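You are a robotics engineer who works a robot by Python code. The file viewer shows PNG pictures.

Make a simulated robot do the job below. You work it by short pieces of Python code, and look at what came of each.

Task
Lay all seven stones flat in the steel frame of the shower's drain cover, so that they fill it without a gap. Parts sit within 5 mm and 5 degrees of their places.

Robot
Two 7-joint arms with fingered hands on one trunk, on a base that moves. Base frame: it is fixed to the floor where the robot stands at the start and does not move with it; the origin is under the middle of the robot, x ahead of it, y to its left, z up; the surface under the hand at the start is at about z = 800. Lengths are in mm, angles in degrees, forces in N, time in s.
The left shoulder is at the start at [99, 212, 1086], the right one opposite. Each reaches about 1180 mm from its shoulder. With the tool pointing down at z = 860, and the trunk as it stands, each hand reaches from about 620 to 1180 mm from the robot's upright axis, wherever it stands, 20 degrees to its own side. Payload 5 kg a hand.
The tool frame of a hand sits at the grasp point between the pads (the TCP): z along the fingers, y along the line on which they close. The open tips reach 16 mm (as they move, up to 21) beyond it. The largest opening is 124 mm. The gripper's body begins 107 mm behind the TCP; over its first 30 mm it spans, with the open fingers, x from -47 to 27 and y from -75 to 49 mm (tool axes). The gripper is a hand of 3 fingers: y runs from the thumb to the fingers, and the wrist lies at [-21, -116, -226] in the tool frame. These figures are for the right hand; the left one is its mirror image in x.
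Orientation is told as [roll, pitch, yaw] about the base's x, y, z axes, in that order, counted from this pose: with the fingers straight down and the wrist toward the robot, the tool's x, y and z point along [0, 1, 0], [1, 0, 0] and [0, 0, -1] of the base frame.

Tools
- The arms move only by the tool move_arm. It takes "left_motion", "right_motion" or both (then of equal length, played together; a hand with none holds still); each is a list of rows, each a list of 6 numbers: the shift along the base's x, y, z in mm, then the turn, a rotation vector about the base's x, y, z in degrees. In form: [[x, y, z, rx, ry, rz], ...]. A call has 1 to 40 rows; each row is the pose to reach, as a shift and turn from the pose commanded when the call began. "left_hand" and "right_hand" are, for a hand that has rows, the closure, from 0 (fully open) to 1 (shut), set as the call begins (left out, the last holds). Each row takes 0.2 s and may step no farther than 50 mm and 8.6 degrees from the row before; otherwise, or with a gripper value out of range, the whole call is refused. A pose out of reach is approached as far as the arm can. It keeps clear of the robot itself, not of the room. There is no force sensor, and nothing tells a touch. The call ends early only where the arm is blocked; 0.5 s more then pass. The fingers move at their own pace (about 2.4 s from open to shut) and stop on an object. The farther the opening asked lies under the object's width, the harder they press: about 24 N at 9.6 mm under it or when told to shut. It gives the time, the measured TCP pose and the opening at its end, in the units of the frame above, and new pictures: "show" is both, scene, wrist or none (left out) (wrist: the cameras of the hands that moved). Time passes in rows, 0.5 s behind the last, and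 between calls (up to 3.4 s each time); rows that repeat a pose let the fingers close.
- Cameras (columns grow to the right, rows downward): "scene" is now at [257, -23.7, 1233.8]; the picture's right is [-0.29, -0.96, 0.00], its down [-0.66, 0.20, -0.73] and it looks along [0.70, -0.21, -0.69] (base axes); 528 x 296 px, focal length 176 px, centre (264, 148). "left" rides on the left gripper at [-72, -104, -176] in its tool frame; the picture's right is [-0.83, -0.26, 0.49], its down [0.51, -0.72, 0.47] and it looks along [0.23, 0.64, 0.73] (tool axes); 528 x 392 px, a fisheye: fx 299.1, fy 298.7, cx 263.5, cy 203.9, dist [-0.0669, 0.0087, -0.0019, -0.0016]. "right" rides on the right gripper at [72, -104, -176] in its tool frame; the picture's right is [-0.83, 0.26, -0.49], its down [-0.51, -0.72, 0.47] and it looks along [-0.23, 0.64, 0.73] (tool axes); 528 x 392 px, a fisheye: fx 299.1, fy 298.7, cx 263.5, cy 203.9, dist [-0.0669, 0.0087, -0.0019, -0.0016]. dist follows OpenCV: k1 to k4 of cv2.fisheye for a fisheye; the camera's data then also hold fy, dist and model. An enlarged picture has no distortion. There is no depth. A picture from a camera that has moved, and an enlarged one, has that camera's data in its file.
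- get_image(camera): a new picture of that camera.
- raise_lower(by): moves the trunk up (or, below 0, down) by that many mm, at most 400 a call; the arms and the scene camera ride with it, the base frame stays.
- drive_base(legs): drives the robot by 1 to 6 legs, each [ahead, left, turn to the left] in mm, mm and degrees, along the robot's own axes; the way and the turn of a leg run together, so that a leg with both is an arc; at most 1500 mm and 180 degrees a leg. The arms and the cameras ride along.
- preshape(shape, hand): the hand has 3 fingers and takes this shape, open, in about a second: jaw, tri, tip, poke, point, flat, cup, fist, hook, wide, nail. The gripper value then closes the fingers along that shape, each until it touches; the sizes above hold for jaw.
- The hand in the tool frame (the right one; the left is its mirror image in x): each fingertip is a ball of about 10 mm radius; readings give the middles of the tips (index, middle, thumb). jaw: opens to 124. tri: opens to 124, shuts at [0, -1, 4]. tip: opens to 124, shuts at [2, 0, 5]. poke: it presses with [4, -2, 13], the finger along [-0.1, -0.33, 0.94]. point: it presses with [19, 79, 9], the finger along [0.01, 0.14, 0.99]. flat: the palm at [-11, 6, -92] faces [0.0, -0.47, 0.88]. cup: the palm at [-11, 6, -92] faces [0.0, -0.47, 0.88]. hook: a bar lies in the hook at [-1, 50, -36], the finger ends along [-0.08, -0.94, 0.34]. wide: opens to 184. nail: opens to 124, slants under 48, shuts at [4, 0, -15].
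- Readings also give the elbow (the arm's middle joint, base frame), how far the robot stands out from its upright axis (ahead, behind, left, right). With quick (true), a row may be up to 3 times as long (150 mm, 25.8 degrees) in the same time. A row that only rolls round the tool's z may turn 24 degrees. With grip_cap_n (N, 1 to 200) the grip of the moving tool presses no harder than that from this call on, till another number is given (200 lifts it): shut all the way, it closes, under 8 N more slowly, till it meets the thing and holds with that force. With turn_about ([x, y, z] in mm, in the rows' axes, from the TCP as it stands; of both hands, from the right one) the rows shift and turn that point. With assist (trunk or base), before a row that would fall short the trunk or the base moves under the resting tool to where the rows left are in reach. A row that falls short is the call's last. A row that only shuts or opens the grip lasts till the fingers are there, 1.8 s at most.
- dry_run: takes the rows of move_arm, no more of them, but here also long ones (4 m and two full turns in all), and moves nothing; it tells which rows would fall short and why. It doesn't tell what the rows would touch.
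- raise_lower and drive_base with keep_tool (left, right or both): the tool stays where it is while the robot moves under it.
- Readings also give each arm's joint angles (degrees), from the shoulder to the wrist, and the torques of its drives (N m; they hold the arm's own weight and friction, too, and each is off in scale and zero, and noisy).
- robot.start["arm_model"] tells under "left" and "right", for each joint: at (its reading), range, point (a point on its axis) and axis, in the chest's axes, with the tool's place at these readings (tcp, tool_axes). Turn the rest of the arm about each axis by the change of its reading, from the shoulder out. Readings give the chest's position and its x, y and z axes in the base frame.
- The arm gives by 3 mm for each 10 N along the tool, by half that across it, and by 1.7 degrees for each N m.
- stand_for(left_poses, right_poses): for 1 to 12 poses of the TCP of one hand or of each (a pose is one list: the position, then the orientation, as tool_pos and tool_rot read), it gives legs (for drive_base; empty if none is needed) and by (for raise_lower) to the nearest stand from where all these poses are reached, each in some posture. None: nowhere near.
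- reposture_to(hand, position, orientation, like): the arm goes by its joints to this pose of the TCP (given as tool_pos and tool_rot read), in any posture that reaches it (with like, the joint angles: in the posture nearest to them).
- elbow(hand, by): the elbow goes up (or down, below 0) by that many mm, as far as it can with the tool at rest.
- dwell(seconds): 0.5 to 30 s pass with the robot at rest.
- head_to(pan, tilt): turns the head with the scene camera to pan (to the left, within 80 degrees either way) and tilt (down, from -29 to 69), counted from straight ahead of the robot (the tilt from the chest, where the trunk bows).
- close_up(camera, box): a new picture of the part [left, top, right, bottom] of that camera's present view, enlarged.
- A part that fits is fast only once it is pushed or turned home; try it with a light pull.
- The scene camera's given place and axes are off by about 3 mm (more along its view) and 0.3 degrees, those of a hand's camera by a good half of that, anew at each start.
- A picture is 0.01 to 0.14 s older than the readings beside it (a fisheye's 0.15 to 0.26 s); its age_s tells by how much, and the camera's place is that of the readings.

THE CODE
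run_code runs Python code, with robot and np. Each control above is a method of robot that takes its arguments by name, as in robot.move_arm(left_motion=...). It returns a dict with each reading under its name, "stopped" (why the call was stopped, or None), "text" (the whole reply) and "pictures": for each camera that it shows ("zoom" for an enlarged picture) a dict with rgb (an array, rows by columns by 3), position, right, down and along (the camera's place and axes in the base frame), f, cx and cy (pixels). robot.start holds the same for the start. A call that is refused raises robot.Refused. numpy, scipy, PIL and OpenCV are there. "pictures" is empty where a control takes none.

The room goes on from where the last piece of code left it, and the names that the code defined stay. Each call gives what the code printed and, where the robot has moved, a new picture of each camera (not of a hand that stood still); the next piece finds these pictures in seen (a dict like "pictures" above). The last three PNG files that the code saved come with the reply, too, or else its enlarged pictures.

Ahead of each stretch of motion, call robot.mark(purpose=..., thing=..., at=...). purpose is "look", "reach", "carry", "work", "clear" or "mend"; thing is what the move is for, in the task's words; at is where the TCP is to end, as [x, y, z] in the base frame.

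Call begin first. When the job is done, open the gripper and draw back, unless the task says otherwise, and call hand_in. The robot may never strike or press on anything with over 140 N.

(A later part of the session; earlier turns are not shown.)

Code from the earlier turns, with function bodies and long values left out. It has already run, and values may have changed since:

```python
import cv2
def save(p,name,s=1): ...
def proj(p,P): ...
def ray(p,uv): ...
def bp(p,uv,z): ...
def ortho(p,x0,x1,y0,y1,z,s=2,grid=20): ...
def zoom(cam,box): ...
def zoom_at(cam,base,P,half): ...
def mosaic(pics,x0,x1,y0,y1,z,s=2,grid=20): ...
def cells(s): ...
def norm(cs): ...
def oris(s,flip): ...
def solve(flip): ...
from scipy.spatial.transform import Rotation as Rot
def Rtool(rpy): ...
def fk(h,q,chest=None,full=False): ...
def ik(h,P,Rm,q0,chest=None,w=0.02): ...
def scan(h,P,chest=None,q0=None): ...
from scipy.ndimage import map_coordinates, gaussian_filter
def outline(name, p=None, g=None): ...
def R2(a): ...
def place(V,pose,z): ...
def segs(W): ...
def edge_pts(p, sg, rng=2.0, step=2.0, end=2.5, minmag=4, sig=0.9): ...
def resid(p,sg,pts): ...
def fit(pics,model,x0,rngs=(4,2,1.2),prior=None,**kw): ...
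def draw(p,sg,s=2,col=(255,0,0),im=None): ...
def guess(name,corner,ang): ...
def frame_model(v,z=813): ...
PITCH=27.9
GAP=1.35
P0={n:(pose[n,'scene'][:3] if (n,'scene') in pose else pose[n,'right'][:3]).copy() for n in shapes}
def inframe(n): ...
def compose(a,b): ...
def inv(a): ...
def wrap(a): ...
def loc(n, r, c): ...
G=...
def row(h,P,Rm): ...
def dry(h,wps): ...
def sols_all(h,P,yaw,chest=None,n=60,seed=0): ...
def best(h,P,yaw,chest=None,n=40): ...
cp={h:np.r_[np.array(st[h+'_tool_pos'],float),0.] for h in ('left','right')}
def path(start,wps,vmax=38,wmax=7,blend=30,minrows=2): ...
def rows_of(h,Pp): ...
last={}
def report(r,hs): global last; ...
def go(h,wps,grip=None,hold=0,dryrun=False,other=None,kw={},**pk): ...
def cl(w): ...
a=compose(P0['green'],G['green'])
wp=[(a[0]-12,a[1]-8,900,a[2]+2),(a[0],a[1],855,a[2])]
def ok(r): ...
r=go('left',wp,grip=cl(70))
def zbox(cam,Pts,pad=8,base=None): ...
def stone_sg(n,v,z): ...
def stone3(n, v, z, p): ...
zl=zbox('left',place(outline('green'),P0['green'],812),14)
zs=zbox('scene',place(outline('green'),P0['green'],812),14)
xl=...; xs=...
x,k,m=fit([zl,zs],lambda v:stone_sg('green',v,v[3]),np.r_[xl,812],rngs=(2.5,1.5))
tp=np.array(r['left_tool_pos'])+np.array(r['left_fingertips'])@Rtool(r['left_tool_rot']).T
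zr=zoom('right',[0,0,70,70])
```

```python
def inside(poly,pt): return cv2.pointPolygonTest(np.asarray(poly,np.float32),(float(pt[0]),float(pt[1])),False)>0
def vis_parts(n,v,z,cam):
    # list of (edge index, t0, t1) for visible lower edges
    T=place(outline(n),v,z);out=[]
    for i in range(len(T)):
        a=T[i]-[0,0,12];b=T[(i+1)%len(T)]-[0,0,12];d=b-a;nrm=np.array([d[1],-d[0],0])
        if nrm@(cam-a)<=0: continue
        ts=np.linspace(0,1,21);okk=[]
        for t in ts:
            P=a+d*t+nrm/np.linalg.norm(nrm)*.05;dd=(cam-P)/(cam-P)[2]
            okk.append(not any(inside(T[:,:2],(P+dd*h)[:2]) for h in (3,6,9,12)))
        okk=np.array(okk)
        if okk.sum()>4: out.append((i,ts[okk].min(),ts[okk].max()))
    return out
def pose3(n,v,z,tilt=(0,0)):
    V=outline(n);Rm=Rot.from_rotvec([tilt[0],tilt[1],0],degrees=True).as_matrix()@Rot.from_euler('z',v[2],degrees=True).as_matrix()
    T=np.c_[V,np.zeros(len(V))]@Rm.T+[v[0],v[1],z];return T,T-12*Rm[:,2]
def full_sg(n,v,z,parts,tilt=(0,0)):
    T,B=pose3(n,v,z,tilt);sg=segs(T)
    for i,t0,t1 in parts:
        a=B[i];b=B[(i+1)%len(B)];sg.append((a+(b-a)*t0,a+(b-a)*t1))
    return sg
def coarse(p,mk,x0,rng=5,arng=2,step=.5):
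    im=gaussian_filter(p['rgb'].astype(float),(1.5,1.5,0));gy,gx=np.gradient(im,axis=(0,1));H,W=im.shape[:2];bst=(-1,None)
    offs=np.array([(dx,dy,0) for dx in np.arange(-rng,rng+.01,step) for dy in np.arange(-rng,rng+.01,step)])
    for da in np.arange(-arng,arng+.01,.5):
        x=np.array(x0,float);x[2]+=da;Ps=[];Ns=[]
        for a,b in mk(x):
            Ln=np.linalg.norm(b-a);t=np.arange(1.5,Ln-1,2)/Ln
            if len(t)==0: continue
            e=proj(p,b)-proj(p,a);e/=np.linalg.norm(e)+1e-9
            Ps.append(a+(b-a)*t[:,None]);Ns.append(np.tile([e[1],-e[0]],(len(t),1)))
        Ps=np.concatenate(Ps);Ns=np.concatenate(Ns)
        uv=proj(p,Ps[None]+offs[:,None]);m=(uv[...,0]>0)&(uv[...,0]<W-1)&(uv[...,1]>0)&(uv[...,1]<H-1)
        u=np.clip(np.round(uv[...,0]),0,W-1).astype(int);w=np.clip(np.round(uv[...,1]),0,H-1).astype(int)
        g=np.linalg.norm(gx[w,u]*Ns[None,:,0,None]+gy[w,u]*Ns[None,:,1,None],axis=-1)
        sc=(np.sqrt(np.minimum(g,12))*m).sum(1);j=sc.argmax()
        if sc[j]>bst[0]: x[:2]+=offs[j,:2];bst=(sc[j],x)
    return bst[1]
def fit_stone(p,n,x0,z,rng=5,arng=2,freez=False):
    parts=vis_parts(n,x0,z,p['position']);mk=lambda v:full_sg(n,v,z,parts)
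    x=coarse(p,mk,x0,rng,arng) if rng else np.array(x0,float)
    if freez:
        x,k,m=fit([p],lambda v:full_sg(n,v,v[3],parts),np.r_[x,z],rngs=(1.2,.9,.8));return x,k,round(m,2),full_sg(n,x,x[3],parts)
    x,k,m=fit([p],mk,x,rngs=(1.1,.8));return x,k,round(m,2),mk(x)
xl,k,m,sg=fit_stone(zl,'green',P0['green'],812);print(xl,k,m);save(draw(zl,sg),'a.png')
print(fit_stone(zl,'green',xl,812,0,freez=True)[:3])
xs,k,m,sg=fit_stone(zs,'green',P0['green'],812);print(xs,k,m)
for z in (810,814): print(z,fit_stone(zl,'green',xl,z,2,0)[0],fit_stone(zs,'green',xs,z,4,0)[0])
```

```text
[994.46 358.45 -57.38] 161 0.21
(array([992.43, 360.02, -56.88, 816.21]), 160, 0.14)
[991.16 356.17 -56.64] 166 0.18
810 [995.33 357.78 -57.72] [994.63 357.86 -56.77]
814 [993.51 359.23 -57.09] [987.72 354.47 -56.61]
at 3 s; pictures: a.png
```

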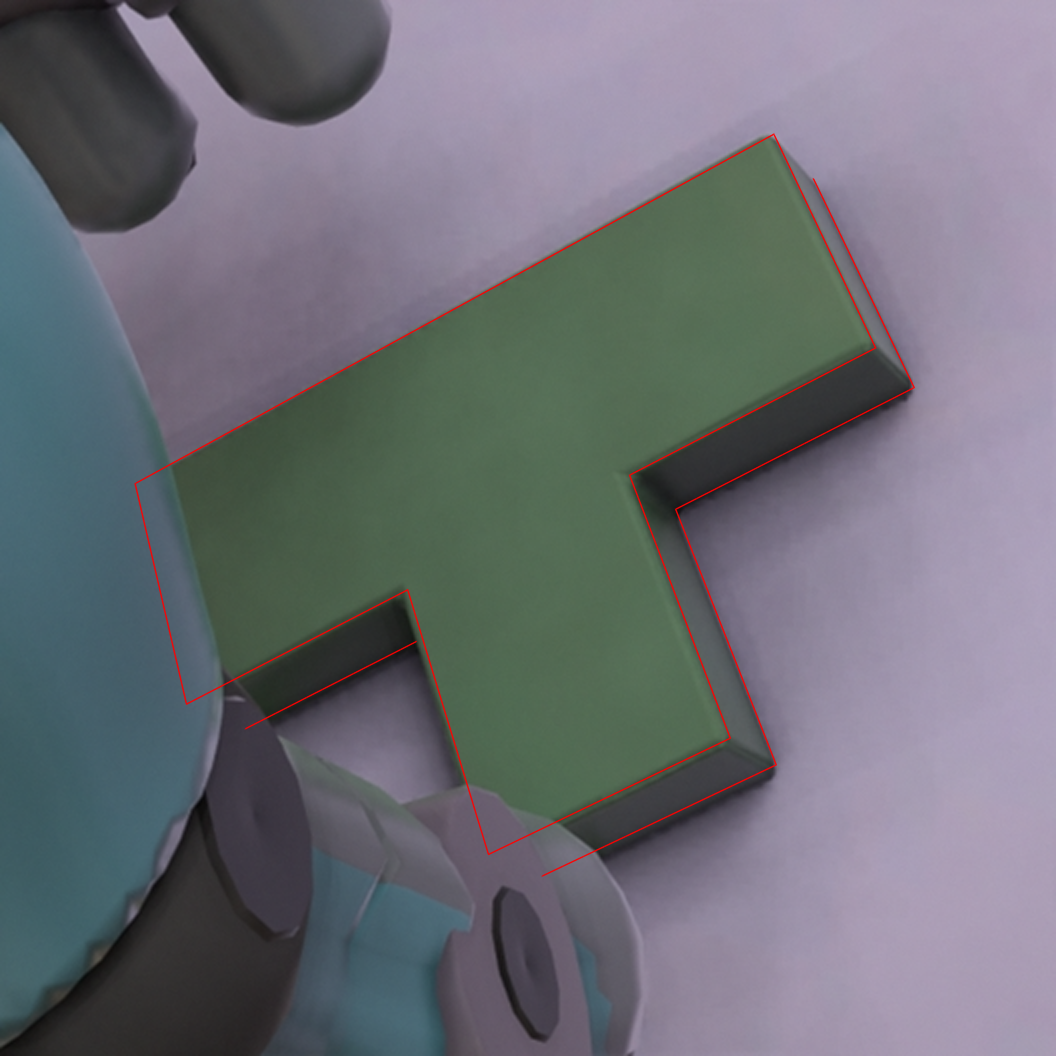

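```python
def meas(h,r=None):
    r=r or last;return np.r_[r[h+'_tool_pos'],r[h+'_tool_rot'][2]]
def to_meas(h,tgt):
    d=np.array(tgt,float)-meas(h);d[3]=wrap(d[3]);return cp[h]+d
a=compose([994,358.8,-57.1],G['green']);print(a)
r=go('left',[to_meas('left',[a[0],a[1],818.5,a[2]])],vmax=14)
zl=zbox('left',place(outline('green'),xl,812),14);zs=zbox('scene',place(outline('green'),xs,812),14)
x,k,m,sg=fit_stone(zl,'green',xl,812,3,1);print(x,k,m)
save(draw(zl,sg),'a.png');save(zs,'b.png',2)
```

```text
[990.21 364.66 -57.1 ]
left pos [989.7, 365.7, 820.2] rot [0.1, 0.2, -56.7] w 69.2 tips [[-7.9, 44.7, 5.6], [15.2, 45.0, 4.9], [0.0, -45.8, 4.2]] 
  q [106.4, 29.9, -35.5, 41.8, 75.7, -83.1, -57.2] elbow [512.1, 434.8, 970.7] cmd [989.41 364.71 820.6  -57.06]
t 4.5 stopped None chest [82.0, 0.1, 1097.8]
[993.71 359.58 -57.45] 138 0.14
at 4 s; pictures: scene, left, a.png, b.png
```

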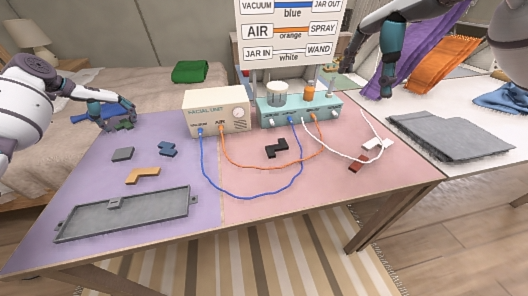

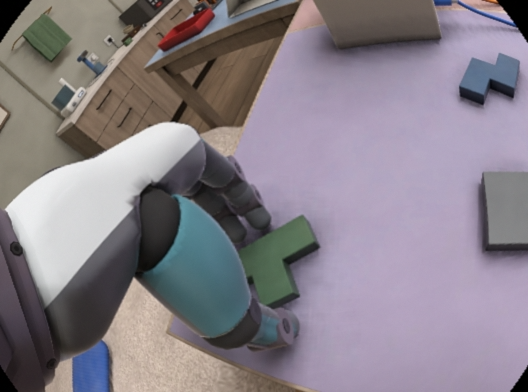

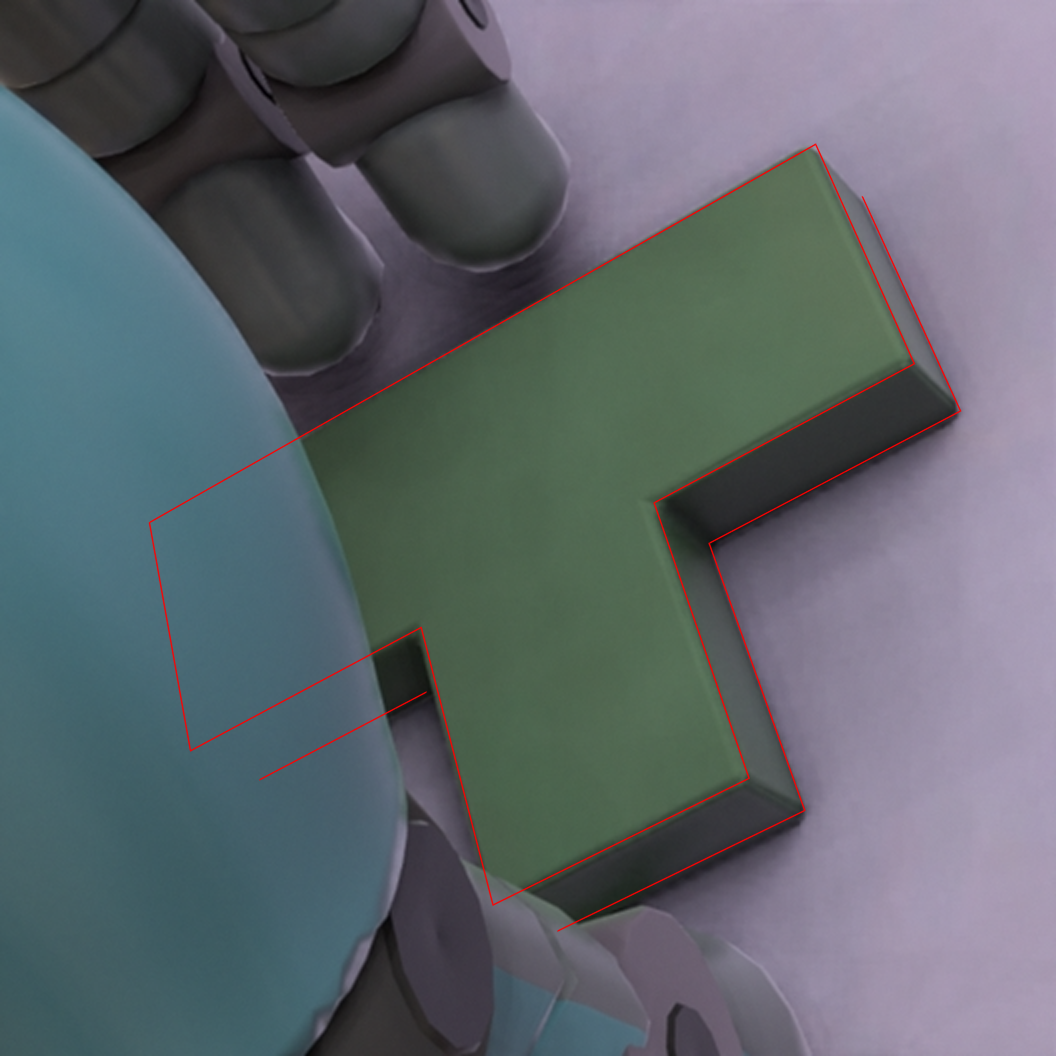

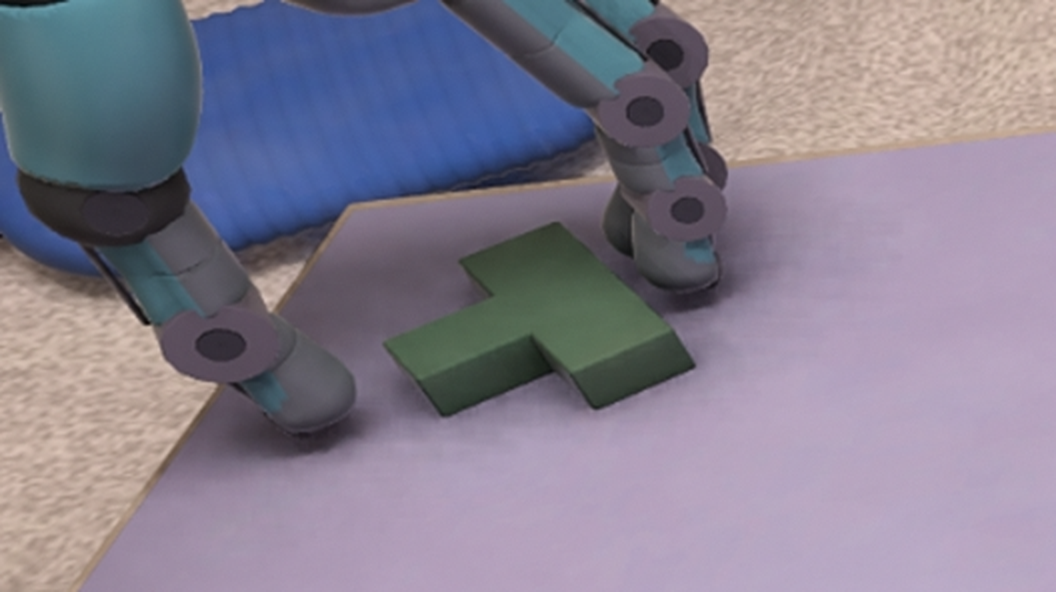

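```python
xl2=x;xs2,k,m,sg=fit_stone(zs,'green',xs,812,2,1);print(xs2)
def rel_ray(p,uv,v):
    o=p['position'].copy();d=ray(p,np.array(uv,float));Ri=R2(-v[2])
    o[:2]=Ri@(o[:2]-v[:2]);d[:2]=Ri@d[:2];return o,d/np.linalg.norm(d)
def tri(rs):
    A=sum(np.eye(3)-np.outer(d,d) for o,d in rs);b=sum((np.eye(3)-np.outer(d,d))@o for o,d in rs);P=np.linalg.solve(A,b)
    return P,[round(float(np.linalg.norm(np.cross(P-o,d))),2) for o,d in rs]
print(tri([rel_ray(zl,(487/2,185/2),xl2),rel_ray(zs,(675/2,256/2),xs2)]))
tp=np.array(r['left_tool_pos'])+np.array(r['left_fingertips'])@Rtool(r['left_tool_rot']).T
print(tp,[(R2(-xl2[2])@(t[:2]-xl2[:2])) for t in tp]);print(proj(zl,tp)*2,proj(zs,tp)*2,zl['f'],zs['f'])
print(r['left_joint torques'])
print(fit_stone(zl,'green',xl2,812,0,freez=True)[:3])
im=draw(zl,[]);
for t in tp:
    c=(proj(zl,t)+.5)*2;rad=10*zl['f']*2/((t-zl['position'])@zl['along']);cv2.circle(im,(int(c[0]),int(c[1])),int(rad),(255,0,0),1)
save(im,'a.png')
```

```text
[991.14 356.42 -56.75]
(array([ 34.52,  -8.15, 814.09]), [0.26, 0.26])
[[1007.64  324.02  814.43]
 [1027.11  336.45  815.17]
 [ 964.55  404.    816.16]] [array([37.46, -7.39]), array([37.46, 15.71]), array([-53.13,  -0.68])]
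[[ 474.47  167.64]
 [ 293.61  269.17]
 [ 667.84 1047.69]] [[674.37 245.9 ]
 [640.62 213.92]
 [297.91 377.93]] 1153.4 1302.8
[49.27, 4.72, 12.61, 10.5, 1.11, 0.94, -0.01]
(array([992.58, 360.46, -57.05, 813.93]), 137, 0.1)
at 4 s; pictures: a.png
```

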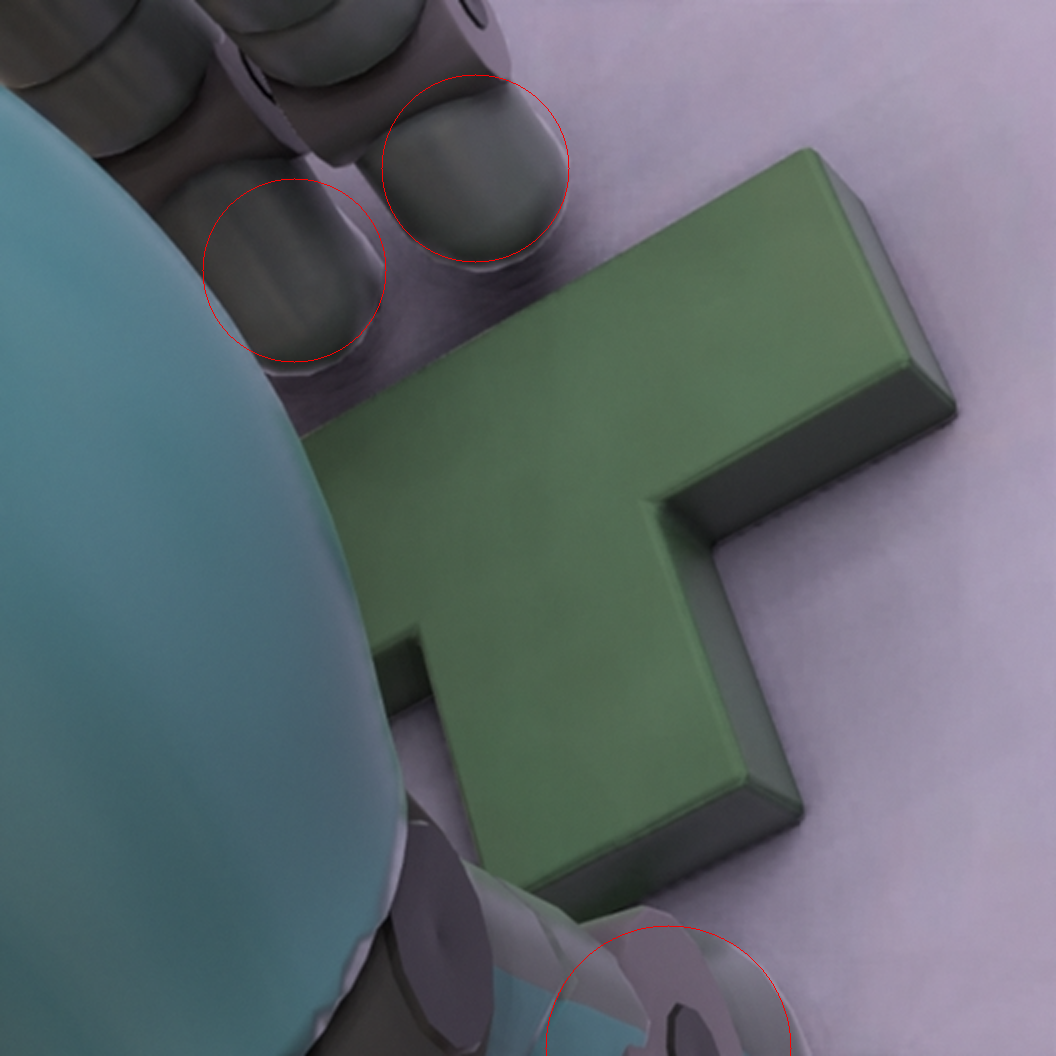

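```python
r=go('left',[cp['left']+[0,0,-1.6,0]],grip=cl(40),hold=3,kw=dict(grip_cap_n=12))
gz=meas('left').copy()
zl=zbox('left',place(outline('green'),xl,812),14)
x,k,m,sg=fit_stone(zl,'green',xl2,812,3,2);print(x,k,m);save(draw(zl,sg),'a.png')
zs=zbox('scene',place(outline('green'),xs,812),14);save(zs,'b.png',2)
```

```text
left pos [989.8, 364.7, 820.1] rot [0.2, 0.3, -56.7] w 50.1 tips [[-9.1, 34.2, 4.3], [16.2, 33.7, 5.4], [-0.4, -35.3, 3.3]] 
  q [106.5, 29.8, -35.6, 41.5, 75.5, -83.0, -57.3] elbow [509.8, 431.2, 967.9] cmd [989.41 364.71 819.   -57.06]
t 6.5 stopped None chest [81.7, -0.0, 1097.8]
[991.6  360.52 -57.41] 129 0.27
at 6 s; pictures: scene, left, a.png, b.png
```

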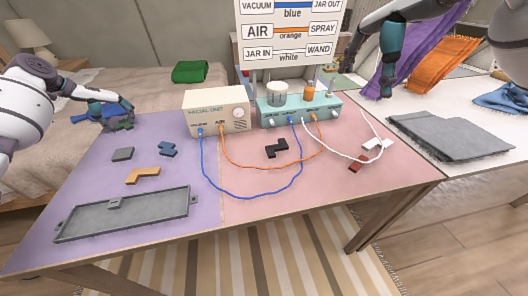

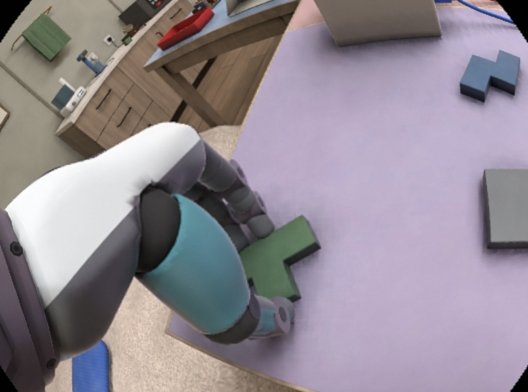

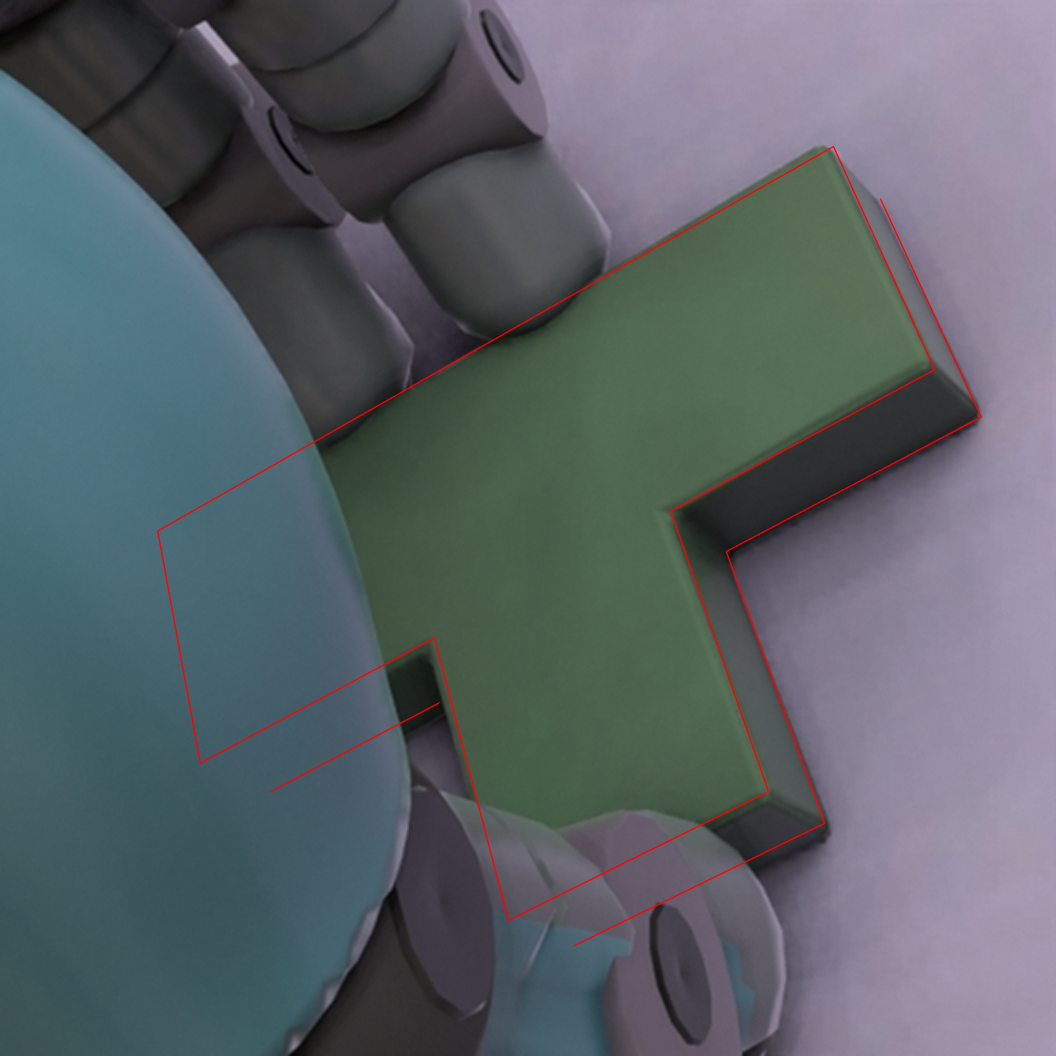

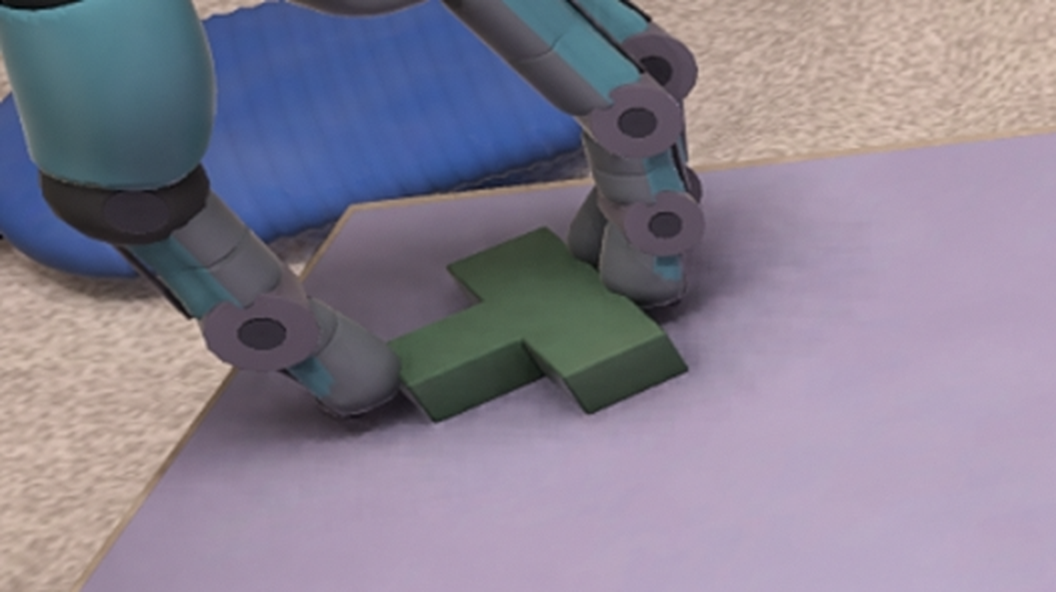

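```python
robot.mark(purpose='carry',thing='green T stone',at=[558,131,829])
r=go('left',[cp['left']+[0,0,28,0]],vmax=10)
dz=meas('left')[2]-gz[2]
zl=zbox('left',place(outline('green'),x,812+dz),14)
x2,k,m,sg=fit_stone(zl,'green',x,812+dz,3,2);print(x2,k,m,dz);save(draw(zl,sg),'a.png')
zs=zbox('scene',place(outline('green'),xs,812+dz),14);x3,k,m,sg=fit_stone(zs,'green',x-xl2+xs2,812+dz,4,2);print(x3,k,m);save(draw(zs,sg),'b.png')
```

```text
left pos [989.5, 364.3, 845.7] rot [0.1, 0.2, -56.7] w 39.0 tips [[-9.4, 28.7, 5.1], [16.4, 30.0, 5.2], [-0.2, -31.2, 2.2]] 
  q [108.0, 29.9, -35.3, 42.1, 75.3, -84.7, -56.2] elbow [510.0, 432.9, 983.9] cmd [989.41 364.71 847.   -57.06]
t 7.9 stopped None chest [82.0, 0.2, 1097.8]
[988.4  362.63 -58.89] 62 0.27 25.600000000000023
[984.81 361.88 -55.69] 54 0.22
at 8 s; pictures: scene, left, a.png, b.png
```

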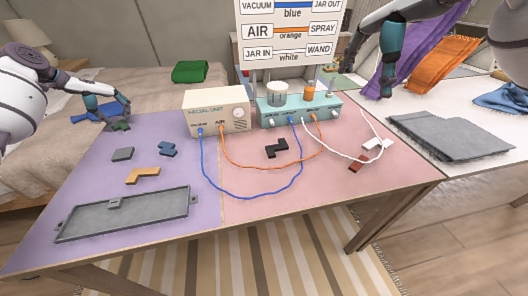

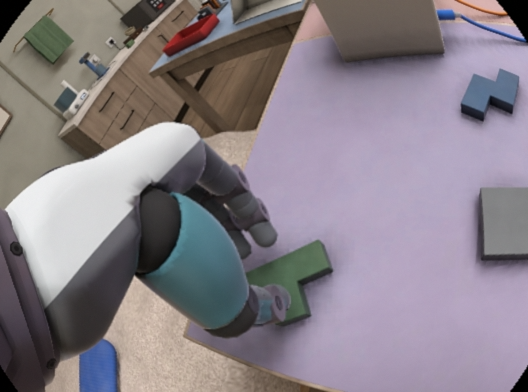

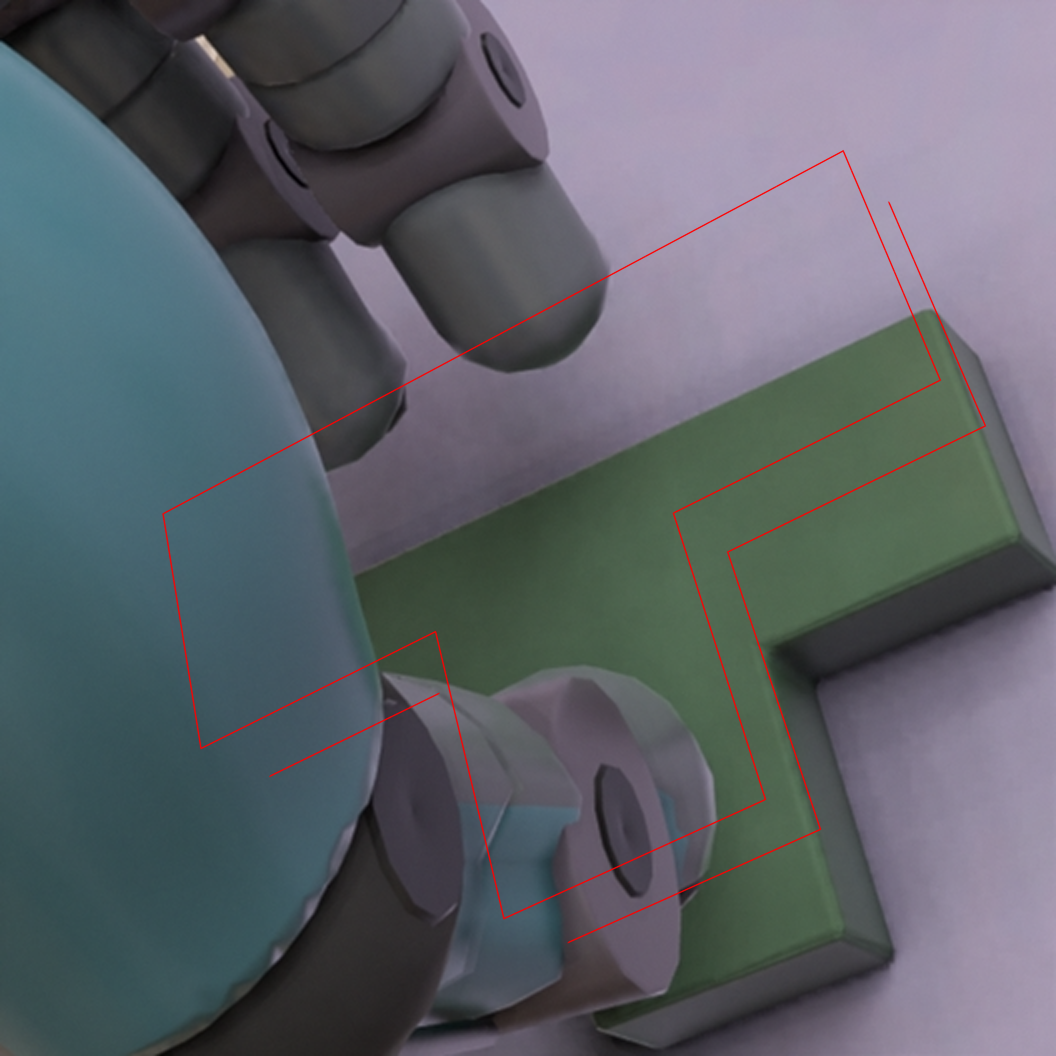

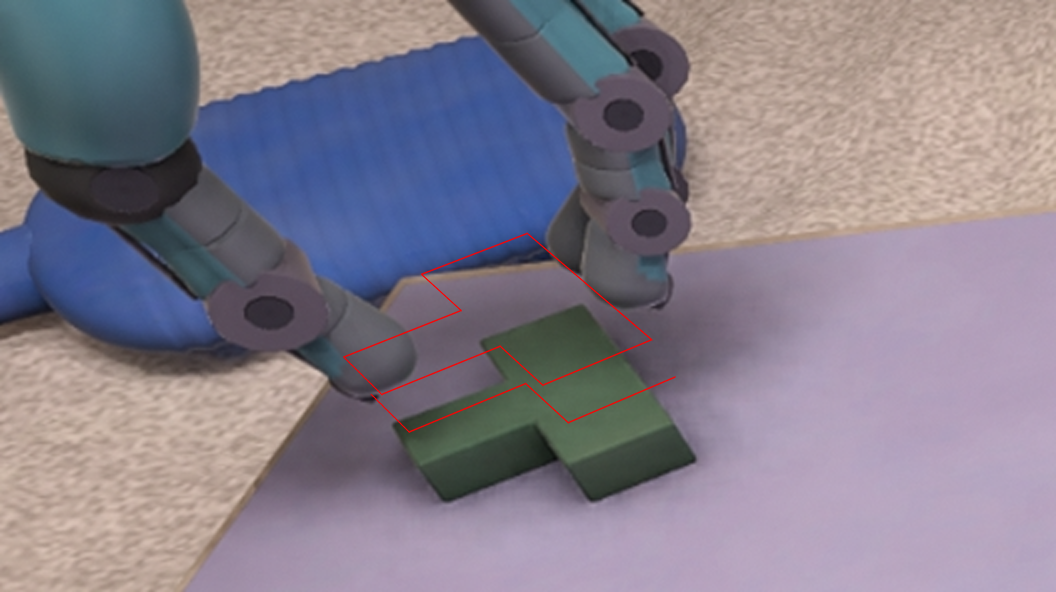

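```python
tilt={'left':0.,'right':0.}
def go(h,wps,grip=None,hold=0,dryrun=False,other=None,kw={},pitch=None,**pk):
    Pp=path(cp[h],wps,**pk) if wps else np.array([cp[h]])
    n0=len(Pp);Pp=np.array(list(Pp)+[Pp[-1]]*hold);M={h:Pp};a=dict(kw)
    if other:
        o='left' if h=='right' else 'right';M[o]=path(cp[o],other[0],**pk);n=max(len(v) for v in M.values())
        M={k:np.array(list(v)+[v[-1]]*(n-len(v))) for k,v in M.items()}
        if len(other)>1 and not dryrun:a[o+'_hand']=other[1]
    for k,v in M.items():
        t1=pitch if (k==h and pitch is not None) else tilt[k];Ra=Rtool([0,tilt[k],cp[k][3]]);rows=[]
        for i,p in enumerate(v):
            Rb=Rtool([0,tilt[k]+(t1-tilt[k])*min(1,(i+1)/max(1,n0*.7)),p[3]])
            rows.append(np.r_[p[:3]-cp[k][:3],Rot.from_matrix(Rb@Ra.T).as_rotvec(degrees=True)].round(3).tolist())
        a[k+'_motion']=rows
    if dryrun:
        r=robot.dry_run(**{k:v for k,v in a.items() if k.endswith('motion')});print(len(Pp),'rows:',r['text'].split('\n')[0][:500]);return r
    if grip is not None:a[h+'_hand']=float(grip)
    r=robot.move_arm(**a)
    if pitch is not None: tilt[h]=pitch
    for k,v in M.items():
        if r['stopped'] is None: cp[k]=v[-1].copy()
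        else: cp[k]=np.r_[r[k+'_tool_pos'],r[k+'_tool_rot'][2]];tilt[k]=r[k+'_tool_rot'][1]
    report(r,M)
    if r['stopped'] is not None: print(r['text'][:700])
    return r
def tips(h,r=None):
    r=r or last;return np.array(r[h+'_tool_pos'])+np.array(r[h+'_fingertips'])@Rtool(r[h+'_tool_rot']).T
zl=zbox('left',place(outline('green'),x,812),14)
xg,k,m,sg=fit_stone(zl,'green',x,812,4,3);print(xg,k,m);save(draw(zl,sg),'a.png')
a=compose(xg,G['green']);print(a)
if k>70 and m<.3:
    robot.mark(purpose='mend',thing='green T stone',at=[a[0],a[1],817])
    r=go('left',[np.r_[a[:2],840,a[2]],np.r_[a[:2],817,a[2]]],grip=cl(68),vmax=6,pitch=-1.5);print(tips('left'))
    zs=zbox('scene',place(outline('green'),xs,812),14);save(zs,'b.png',2)
```

```text
[991.53 364.29 -60.14] 117 0.35
[988.05 370.34 -60.14]
at 8 s; pictures: a.png
```

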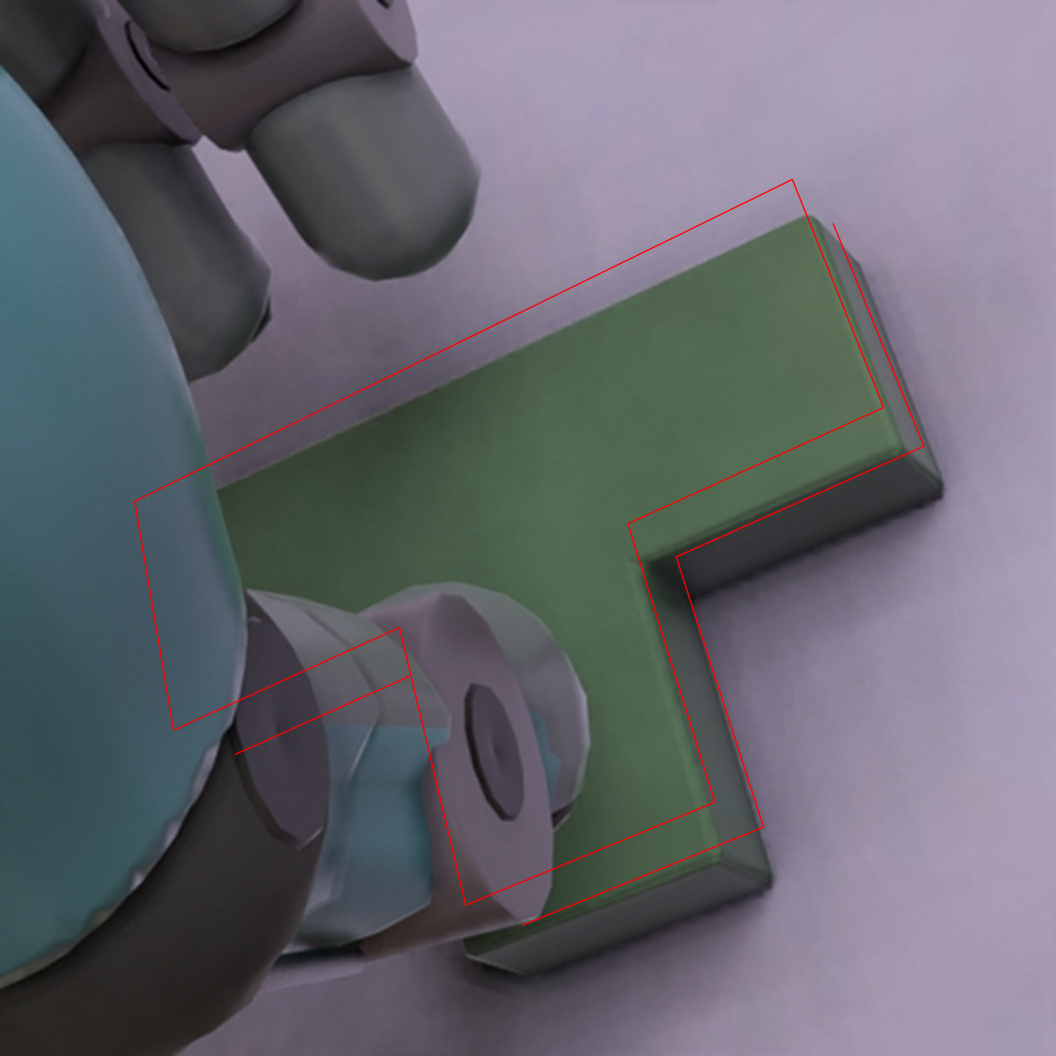

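```python
xg,k,m,sg=fit_stone(zl,'green',xg,812,8,3);print(xg,k,m);save(draw(zl,sg),'a.png')
a=compose(xg,G['green']);print(a)
if k>70 and m<.3:
    robot.mark(purpose='mend',thing='green T stone',at=[a[0],a[1],817])
    r=go('left',[np.r_[a[:2],840,a[2]],np.r_[a[:2],817,a[2]]],grip=cl(68),vmax=6,pitch=-1.5);print(tips('left'))
    zs=zbox('scene',place(outline('green'),xs,812),14);save(zs,'b.png',2)
```

```text
[989.12 367.52 -61.66] 147 0.27
[985.81 373.66 -61.66]
left pos [986.7, 374.6, 816.8] rot [0.2, -1.4, -61.6] w 66.3 tips [[-9.0, 44.1, 5.2], [16.4, 43.6, 4.8], [0.2, -43.5, 2.3]] 
  q [107.2, 29.2, -34.0, 37.7, 77.2, -85.1, -64.6] elbow [511.2, 429.0, 977.8] cmd [985.81 373.66 817.   -61.66]
t 10.1 stopped None chest [81.8, 0.1, 1097.8]
[[ 999.83  331.43  812.65]
 [1021.93  343.97  813.12]
 [ 966.23  412.9   813.44]]
at 10 s; pictures: scene, left, a.png, b.png
```

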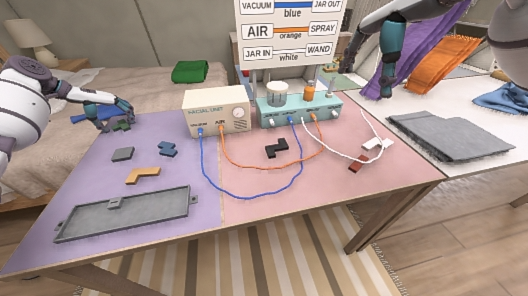

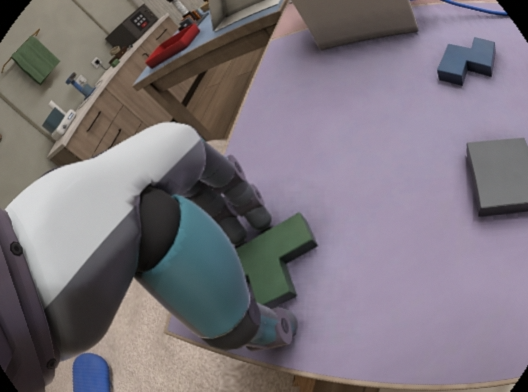

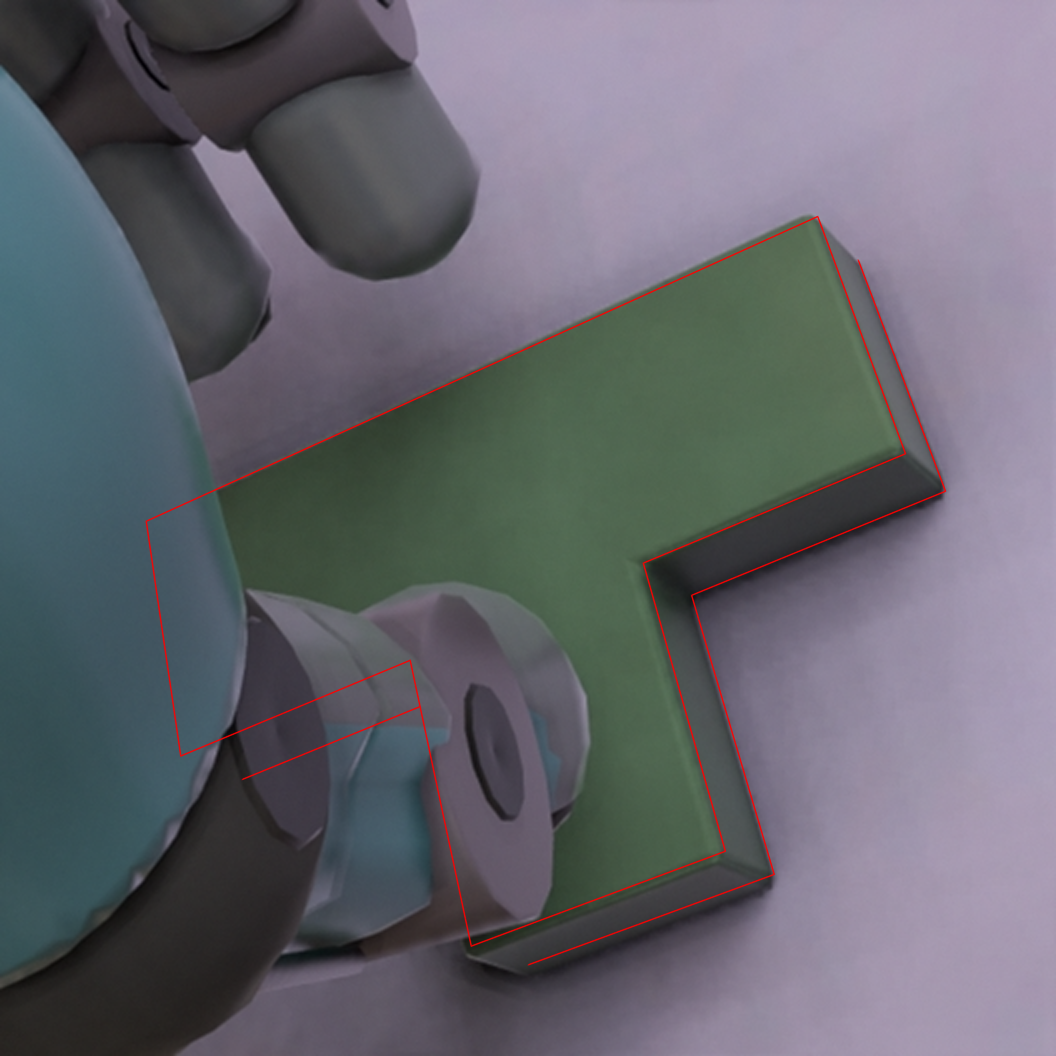

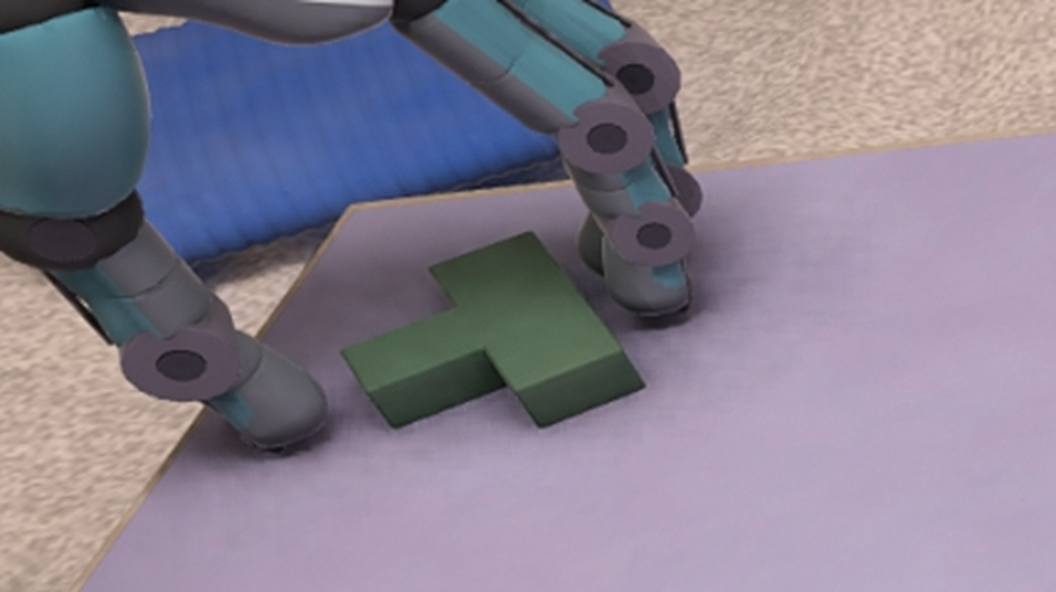

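```python
print(r['left_joint torques'])
zl=zbox('left',place(outline('green'),xg,812),18)
xl3,k,m,sg=fit_stone(zl,'green',xg,812,3,2);print(xl3,k,m)
xs3,k,m,sg=fit_stone(zs,'green',xg+[-3,-3,0],812,5,2);print(xs3,k,m)
tp=tips('left');loc_t=[(R2(-xl3[2])@(t[:2]-xl3[:2])) for t in tp];print(loc_t)
def onplane(p,uv,v,yl):
    o,d=rel_ray(p,uv,v);return o+d*(yl-o[1])/d[1]
print('thumb centre',onplane(zs,(287/2,408/2),xs3,loc_t[2][1]),'nail',onplane(zs,(280/2,451/2),xs3,loc_t[2][1]-4))
print('index centre',onplane(zs,(645/2,279/2),xs3,loc_t[0][1]))
# stone size
def dims_fit(p,n,x0,z):
    parts=vis_parts(n,x0,z,p['position'])
    def mk(v):
        T=place(outline(n,v[3],v[4]),v,z);B=T-[0,0,v[5]];sg=segs(T)
        for i,t0,t1 in parts:
            a=B[i];b=B[(i+1)%len(B)];sg.append((a+(b-a)*t0,a+(b-a)*t1))
        return sg
    x,k,m=fit([p],mk,np.r_[x0,PITCH,GAP,12],rngs=(1.3,1,.8));return x,k,m,mk(x)
x,k,m,sg=dims_fit(zl,'green',xl3,812);print(x,k,m);save(draw(zl,sg),'a.png')
for n in ('grey','blue'):
    z_=zbox('left',place(outline(n),P0[n],812),14);x,k,m,sg=fit_stone(z_,n,P0[n],812,6,2);x,k,m,sg=dims_fit(z_,n,x,812);print(n,x,k,m)
for n in ('grey','blue','orange'):
    z_=zbox('scene',place(outline(n),P0[n],812),14);x,k,m,sg=dims_fit(z_,n,P0[n],812);print(n,x,k,m)
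save(draw(z_,sg),'b.png')
```

```text
[48.63, 4.4, 10.83, 9.58, 1.11, 0.65, -0.06]
[990.64 366.85 -62.79] 133 0.27
[987.67 365.74 -61.39] 142 0.12
[array([35.7 , -8.02]), array([34.66, 17.36]), array([-52.12,  -0.65])]
thumb centre [-50.72  -0.65 808.9 ] nail [-57.61  -4.65 800.46]
index centre [ 35.41  -8.02 811.35]
[991.38 367.44 -61.57  28.62   1.53  13.81] 139 0.09867690415069319
grey [800.24 315.04  -1.53 128.54 202.12  13.6 ] 130 0.1272635078935913
blue [783.74 168.99 -30.91  28.34   1.61  12.14] 181 0.1396905844733638
grey [ 802.04  316.15   -1.7  2965.35 5876.06   12.62] 150 0.042868667335028476
blue [785.67 173.65 -31.18  27.82   1.26  12.66] 167 0.08424730222537846
orange [688.2  236.59 -12.24  27.85   1.21  12.62] 184 0.05508131910843872
at 10 s; pictures: a.png, b.png
```

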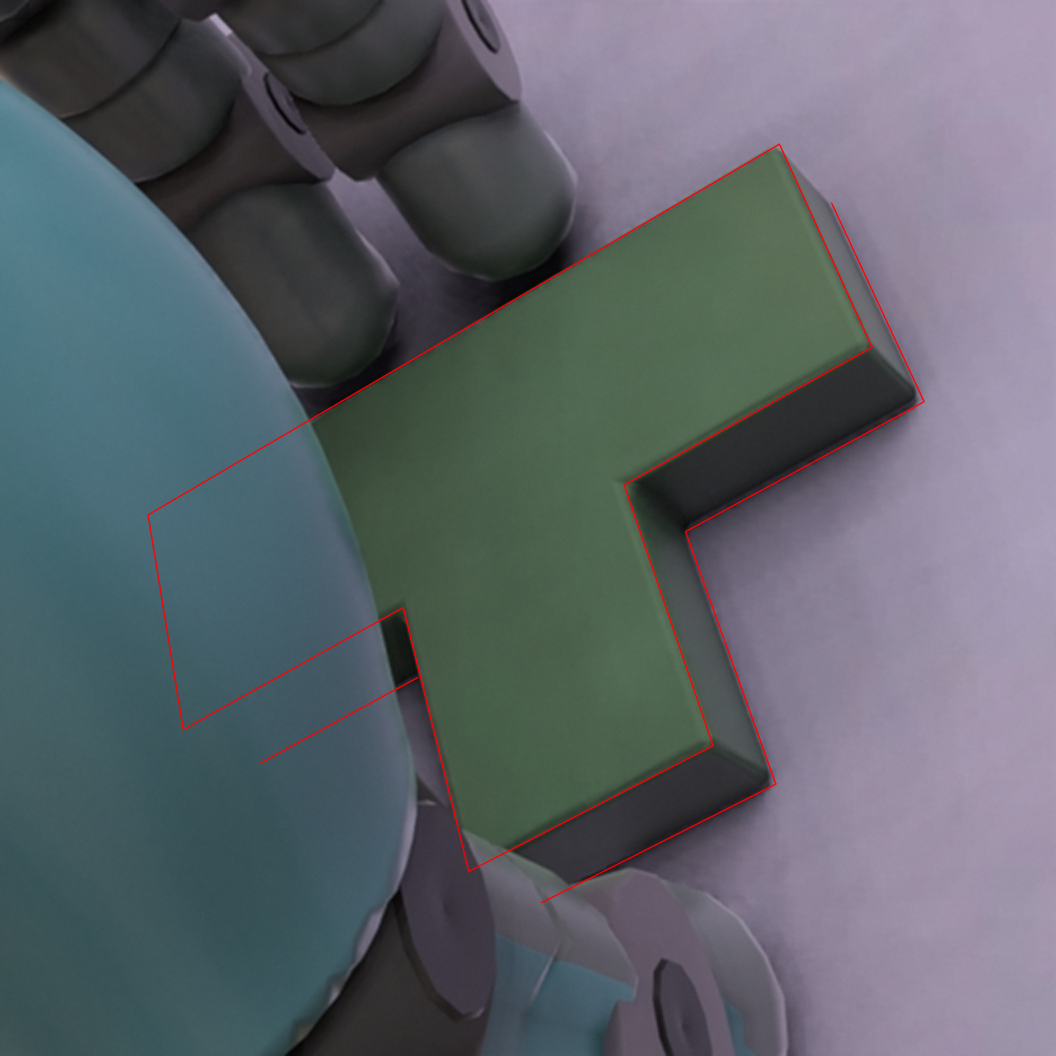

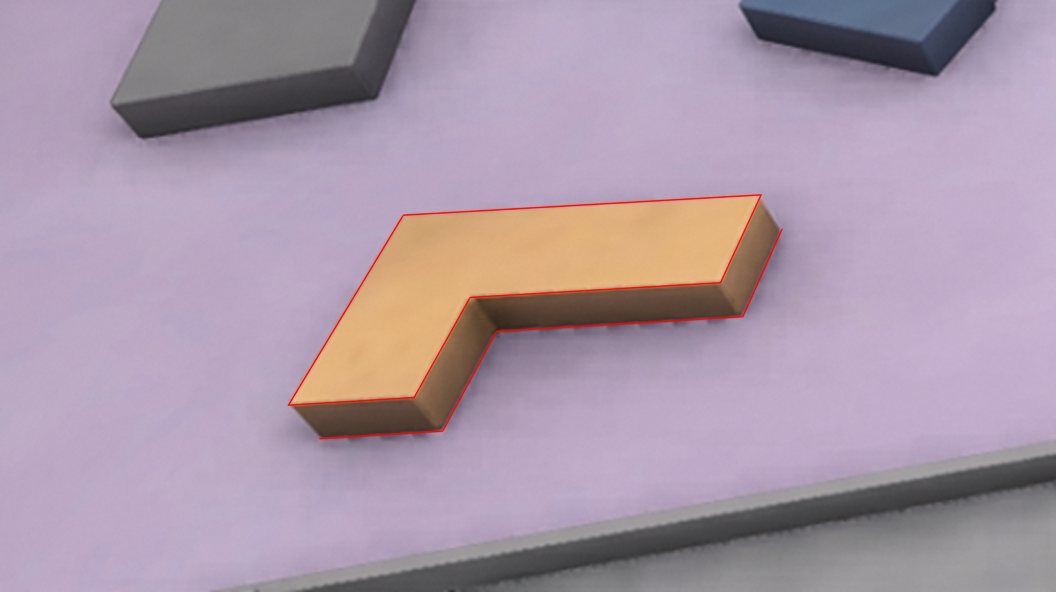

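```python
TH=12.6;PITCH=27.85;GAP=1.25
def pose3(n,v,z,tilt=(0,0)):
    V=outline(n);Rm=Rot.from_rotvec([tilt[0],tilt[1],0],degrees=True).as_matrix()@Rot.from_euler('z',v[2],degrees=True).as_matrix()
    T=np.c_[V,np.zeros(len(V))]@Rm.T+[v[0],v[1],z];return T,T-TH*Rm[:,2]
r=go('left',[],grip=cl(40),hold=4,kw=dict(grip_cap_n=12));print(tips('left'))
gz=meas('left').copy()
zl=zbox('left',place(outline('green'),xg,815),18)
xh,k,m,sg=fit_stone(zl,'green',xl3,816,4,3,freez=True);print(xh,k,m);save(draw(zl,sg),'a.png')
zs=zbox('scene',place(outline('green'),xs,812),14);save(zs,'b.png',2)
```

```text
left pos [986.7, 374.4, 817.1] rot [0.2, -1.2, -61.6] w 49.3 tips [[-8.1, 33.1, 5.1], [15.1, 34.4, 4.5], [0.8, -36.3, 3.8]] 
  q [107.3, 29.2, -34.1, 37.7, 77.1, -85.2, -64.5] elbow [511.3, 428.1, 978.0] cmd [985.81 373.66 817.   -61.66]
t 11.9 stopped None chest [81.8, -0.0, 1097.8]
[[ 995.38  341.35  812.67]
 [1016.4   351.25  813.37]
 [ 970.19  406.64  812.54]]
[985.63 372.09 -63.3  817.49] 127 0.31
at 12 s; pictures: scene, left, a.png, b.png
```

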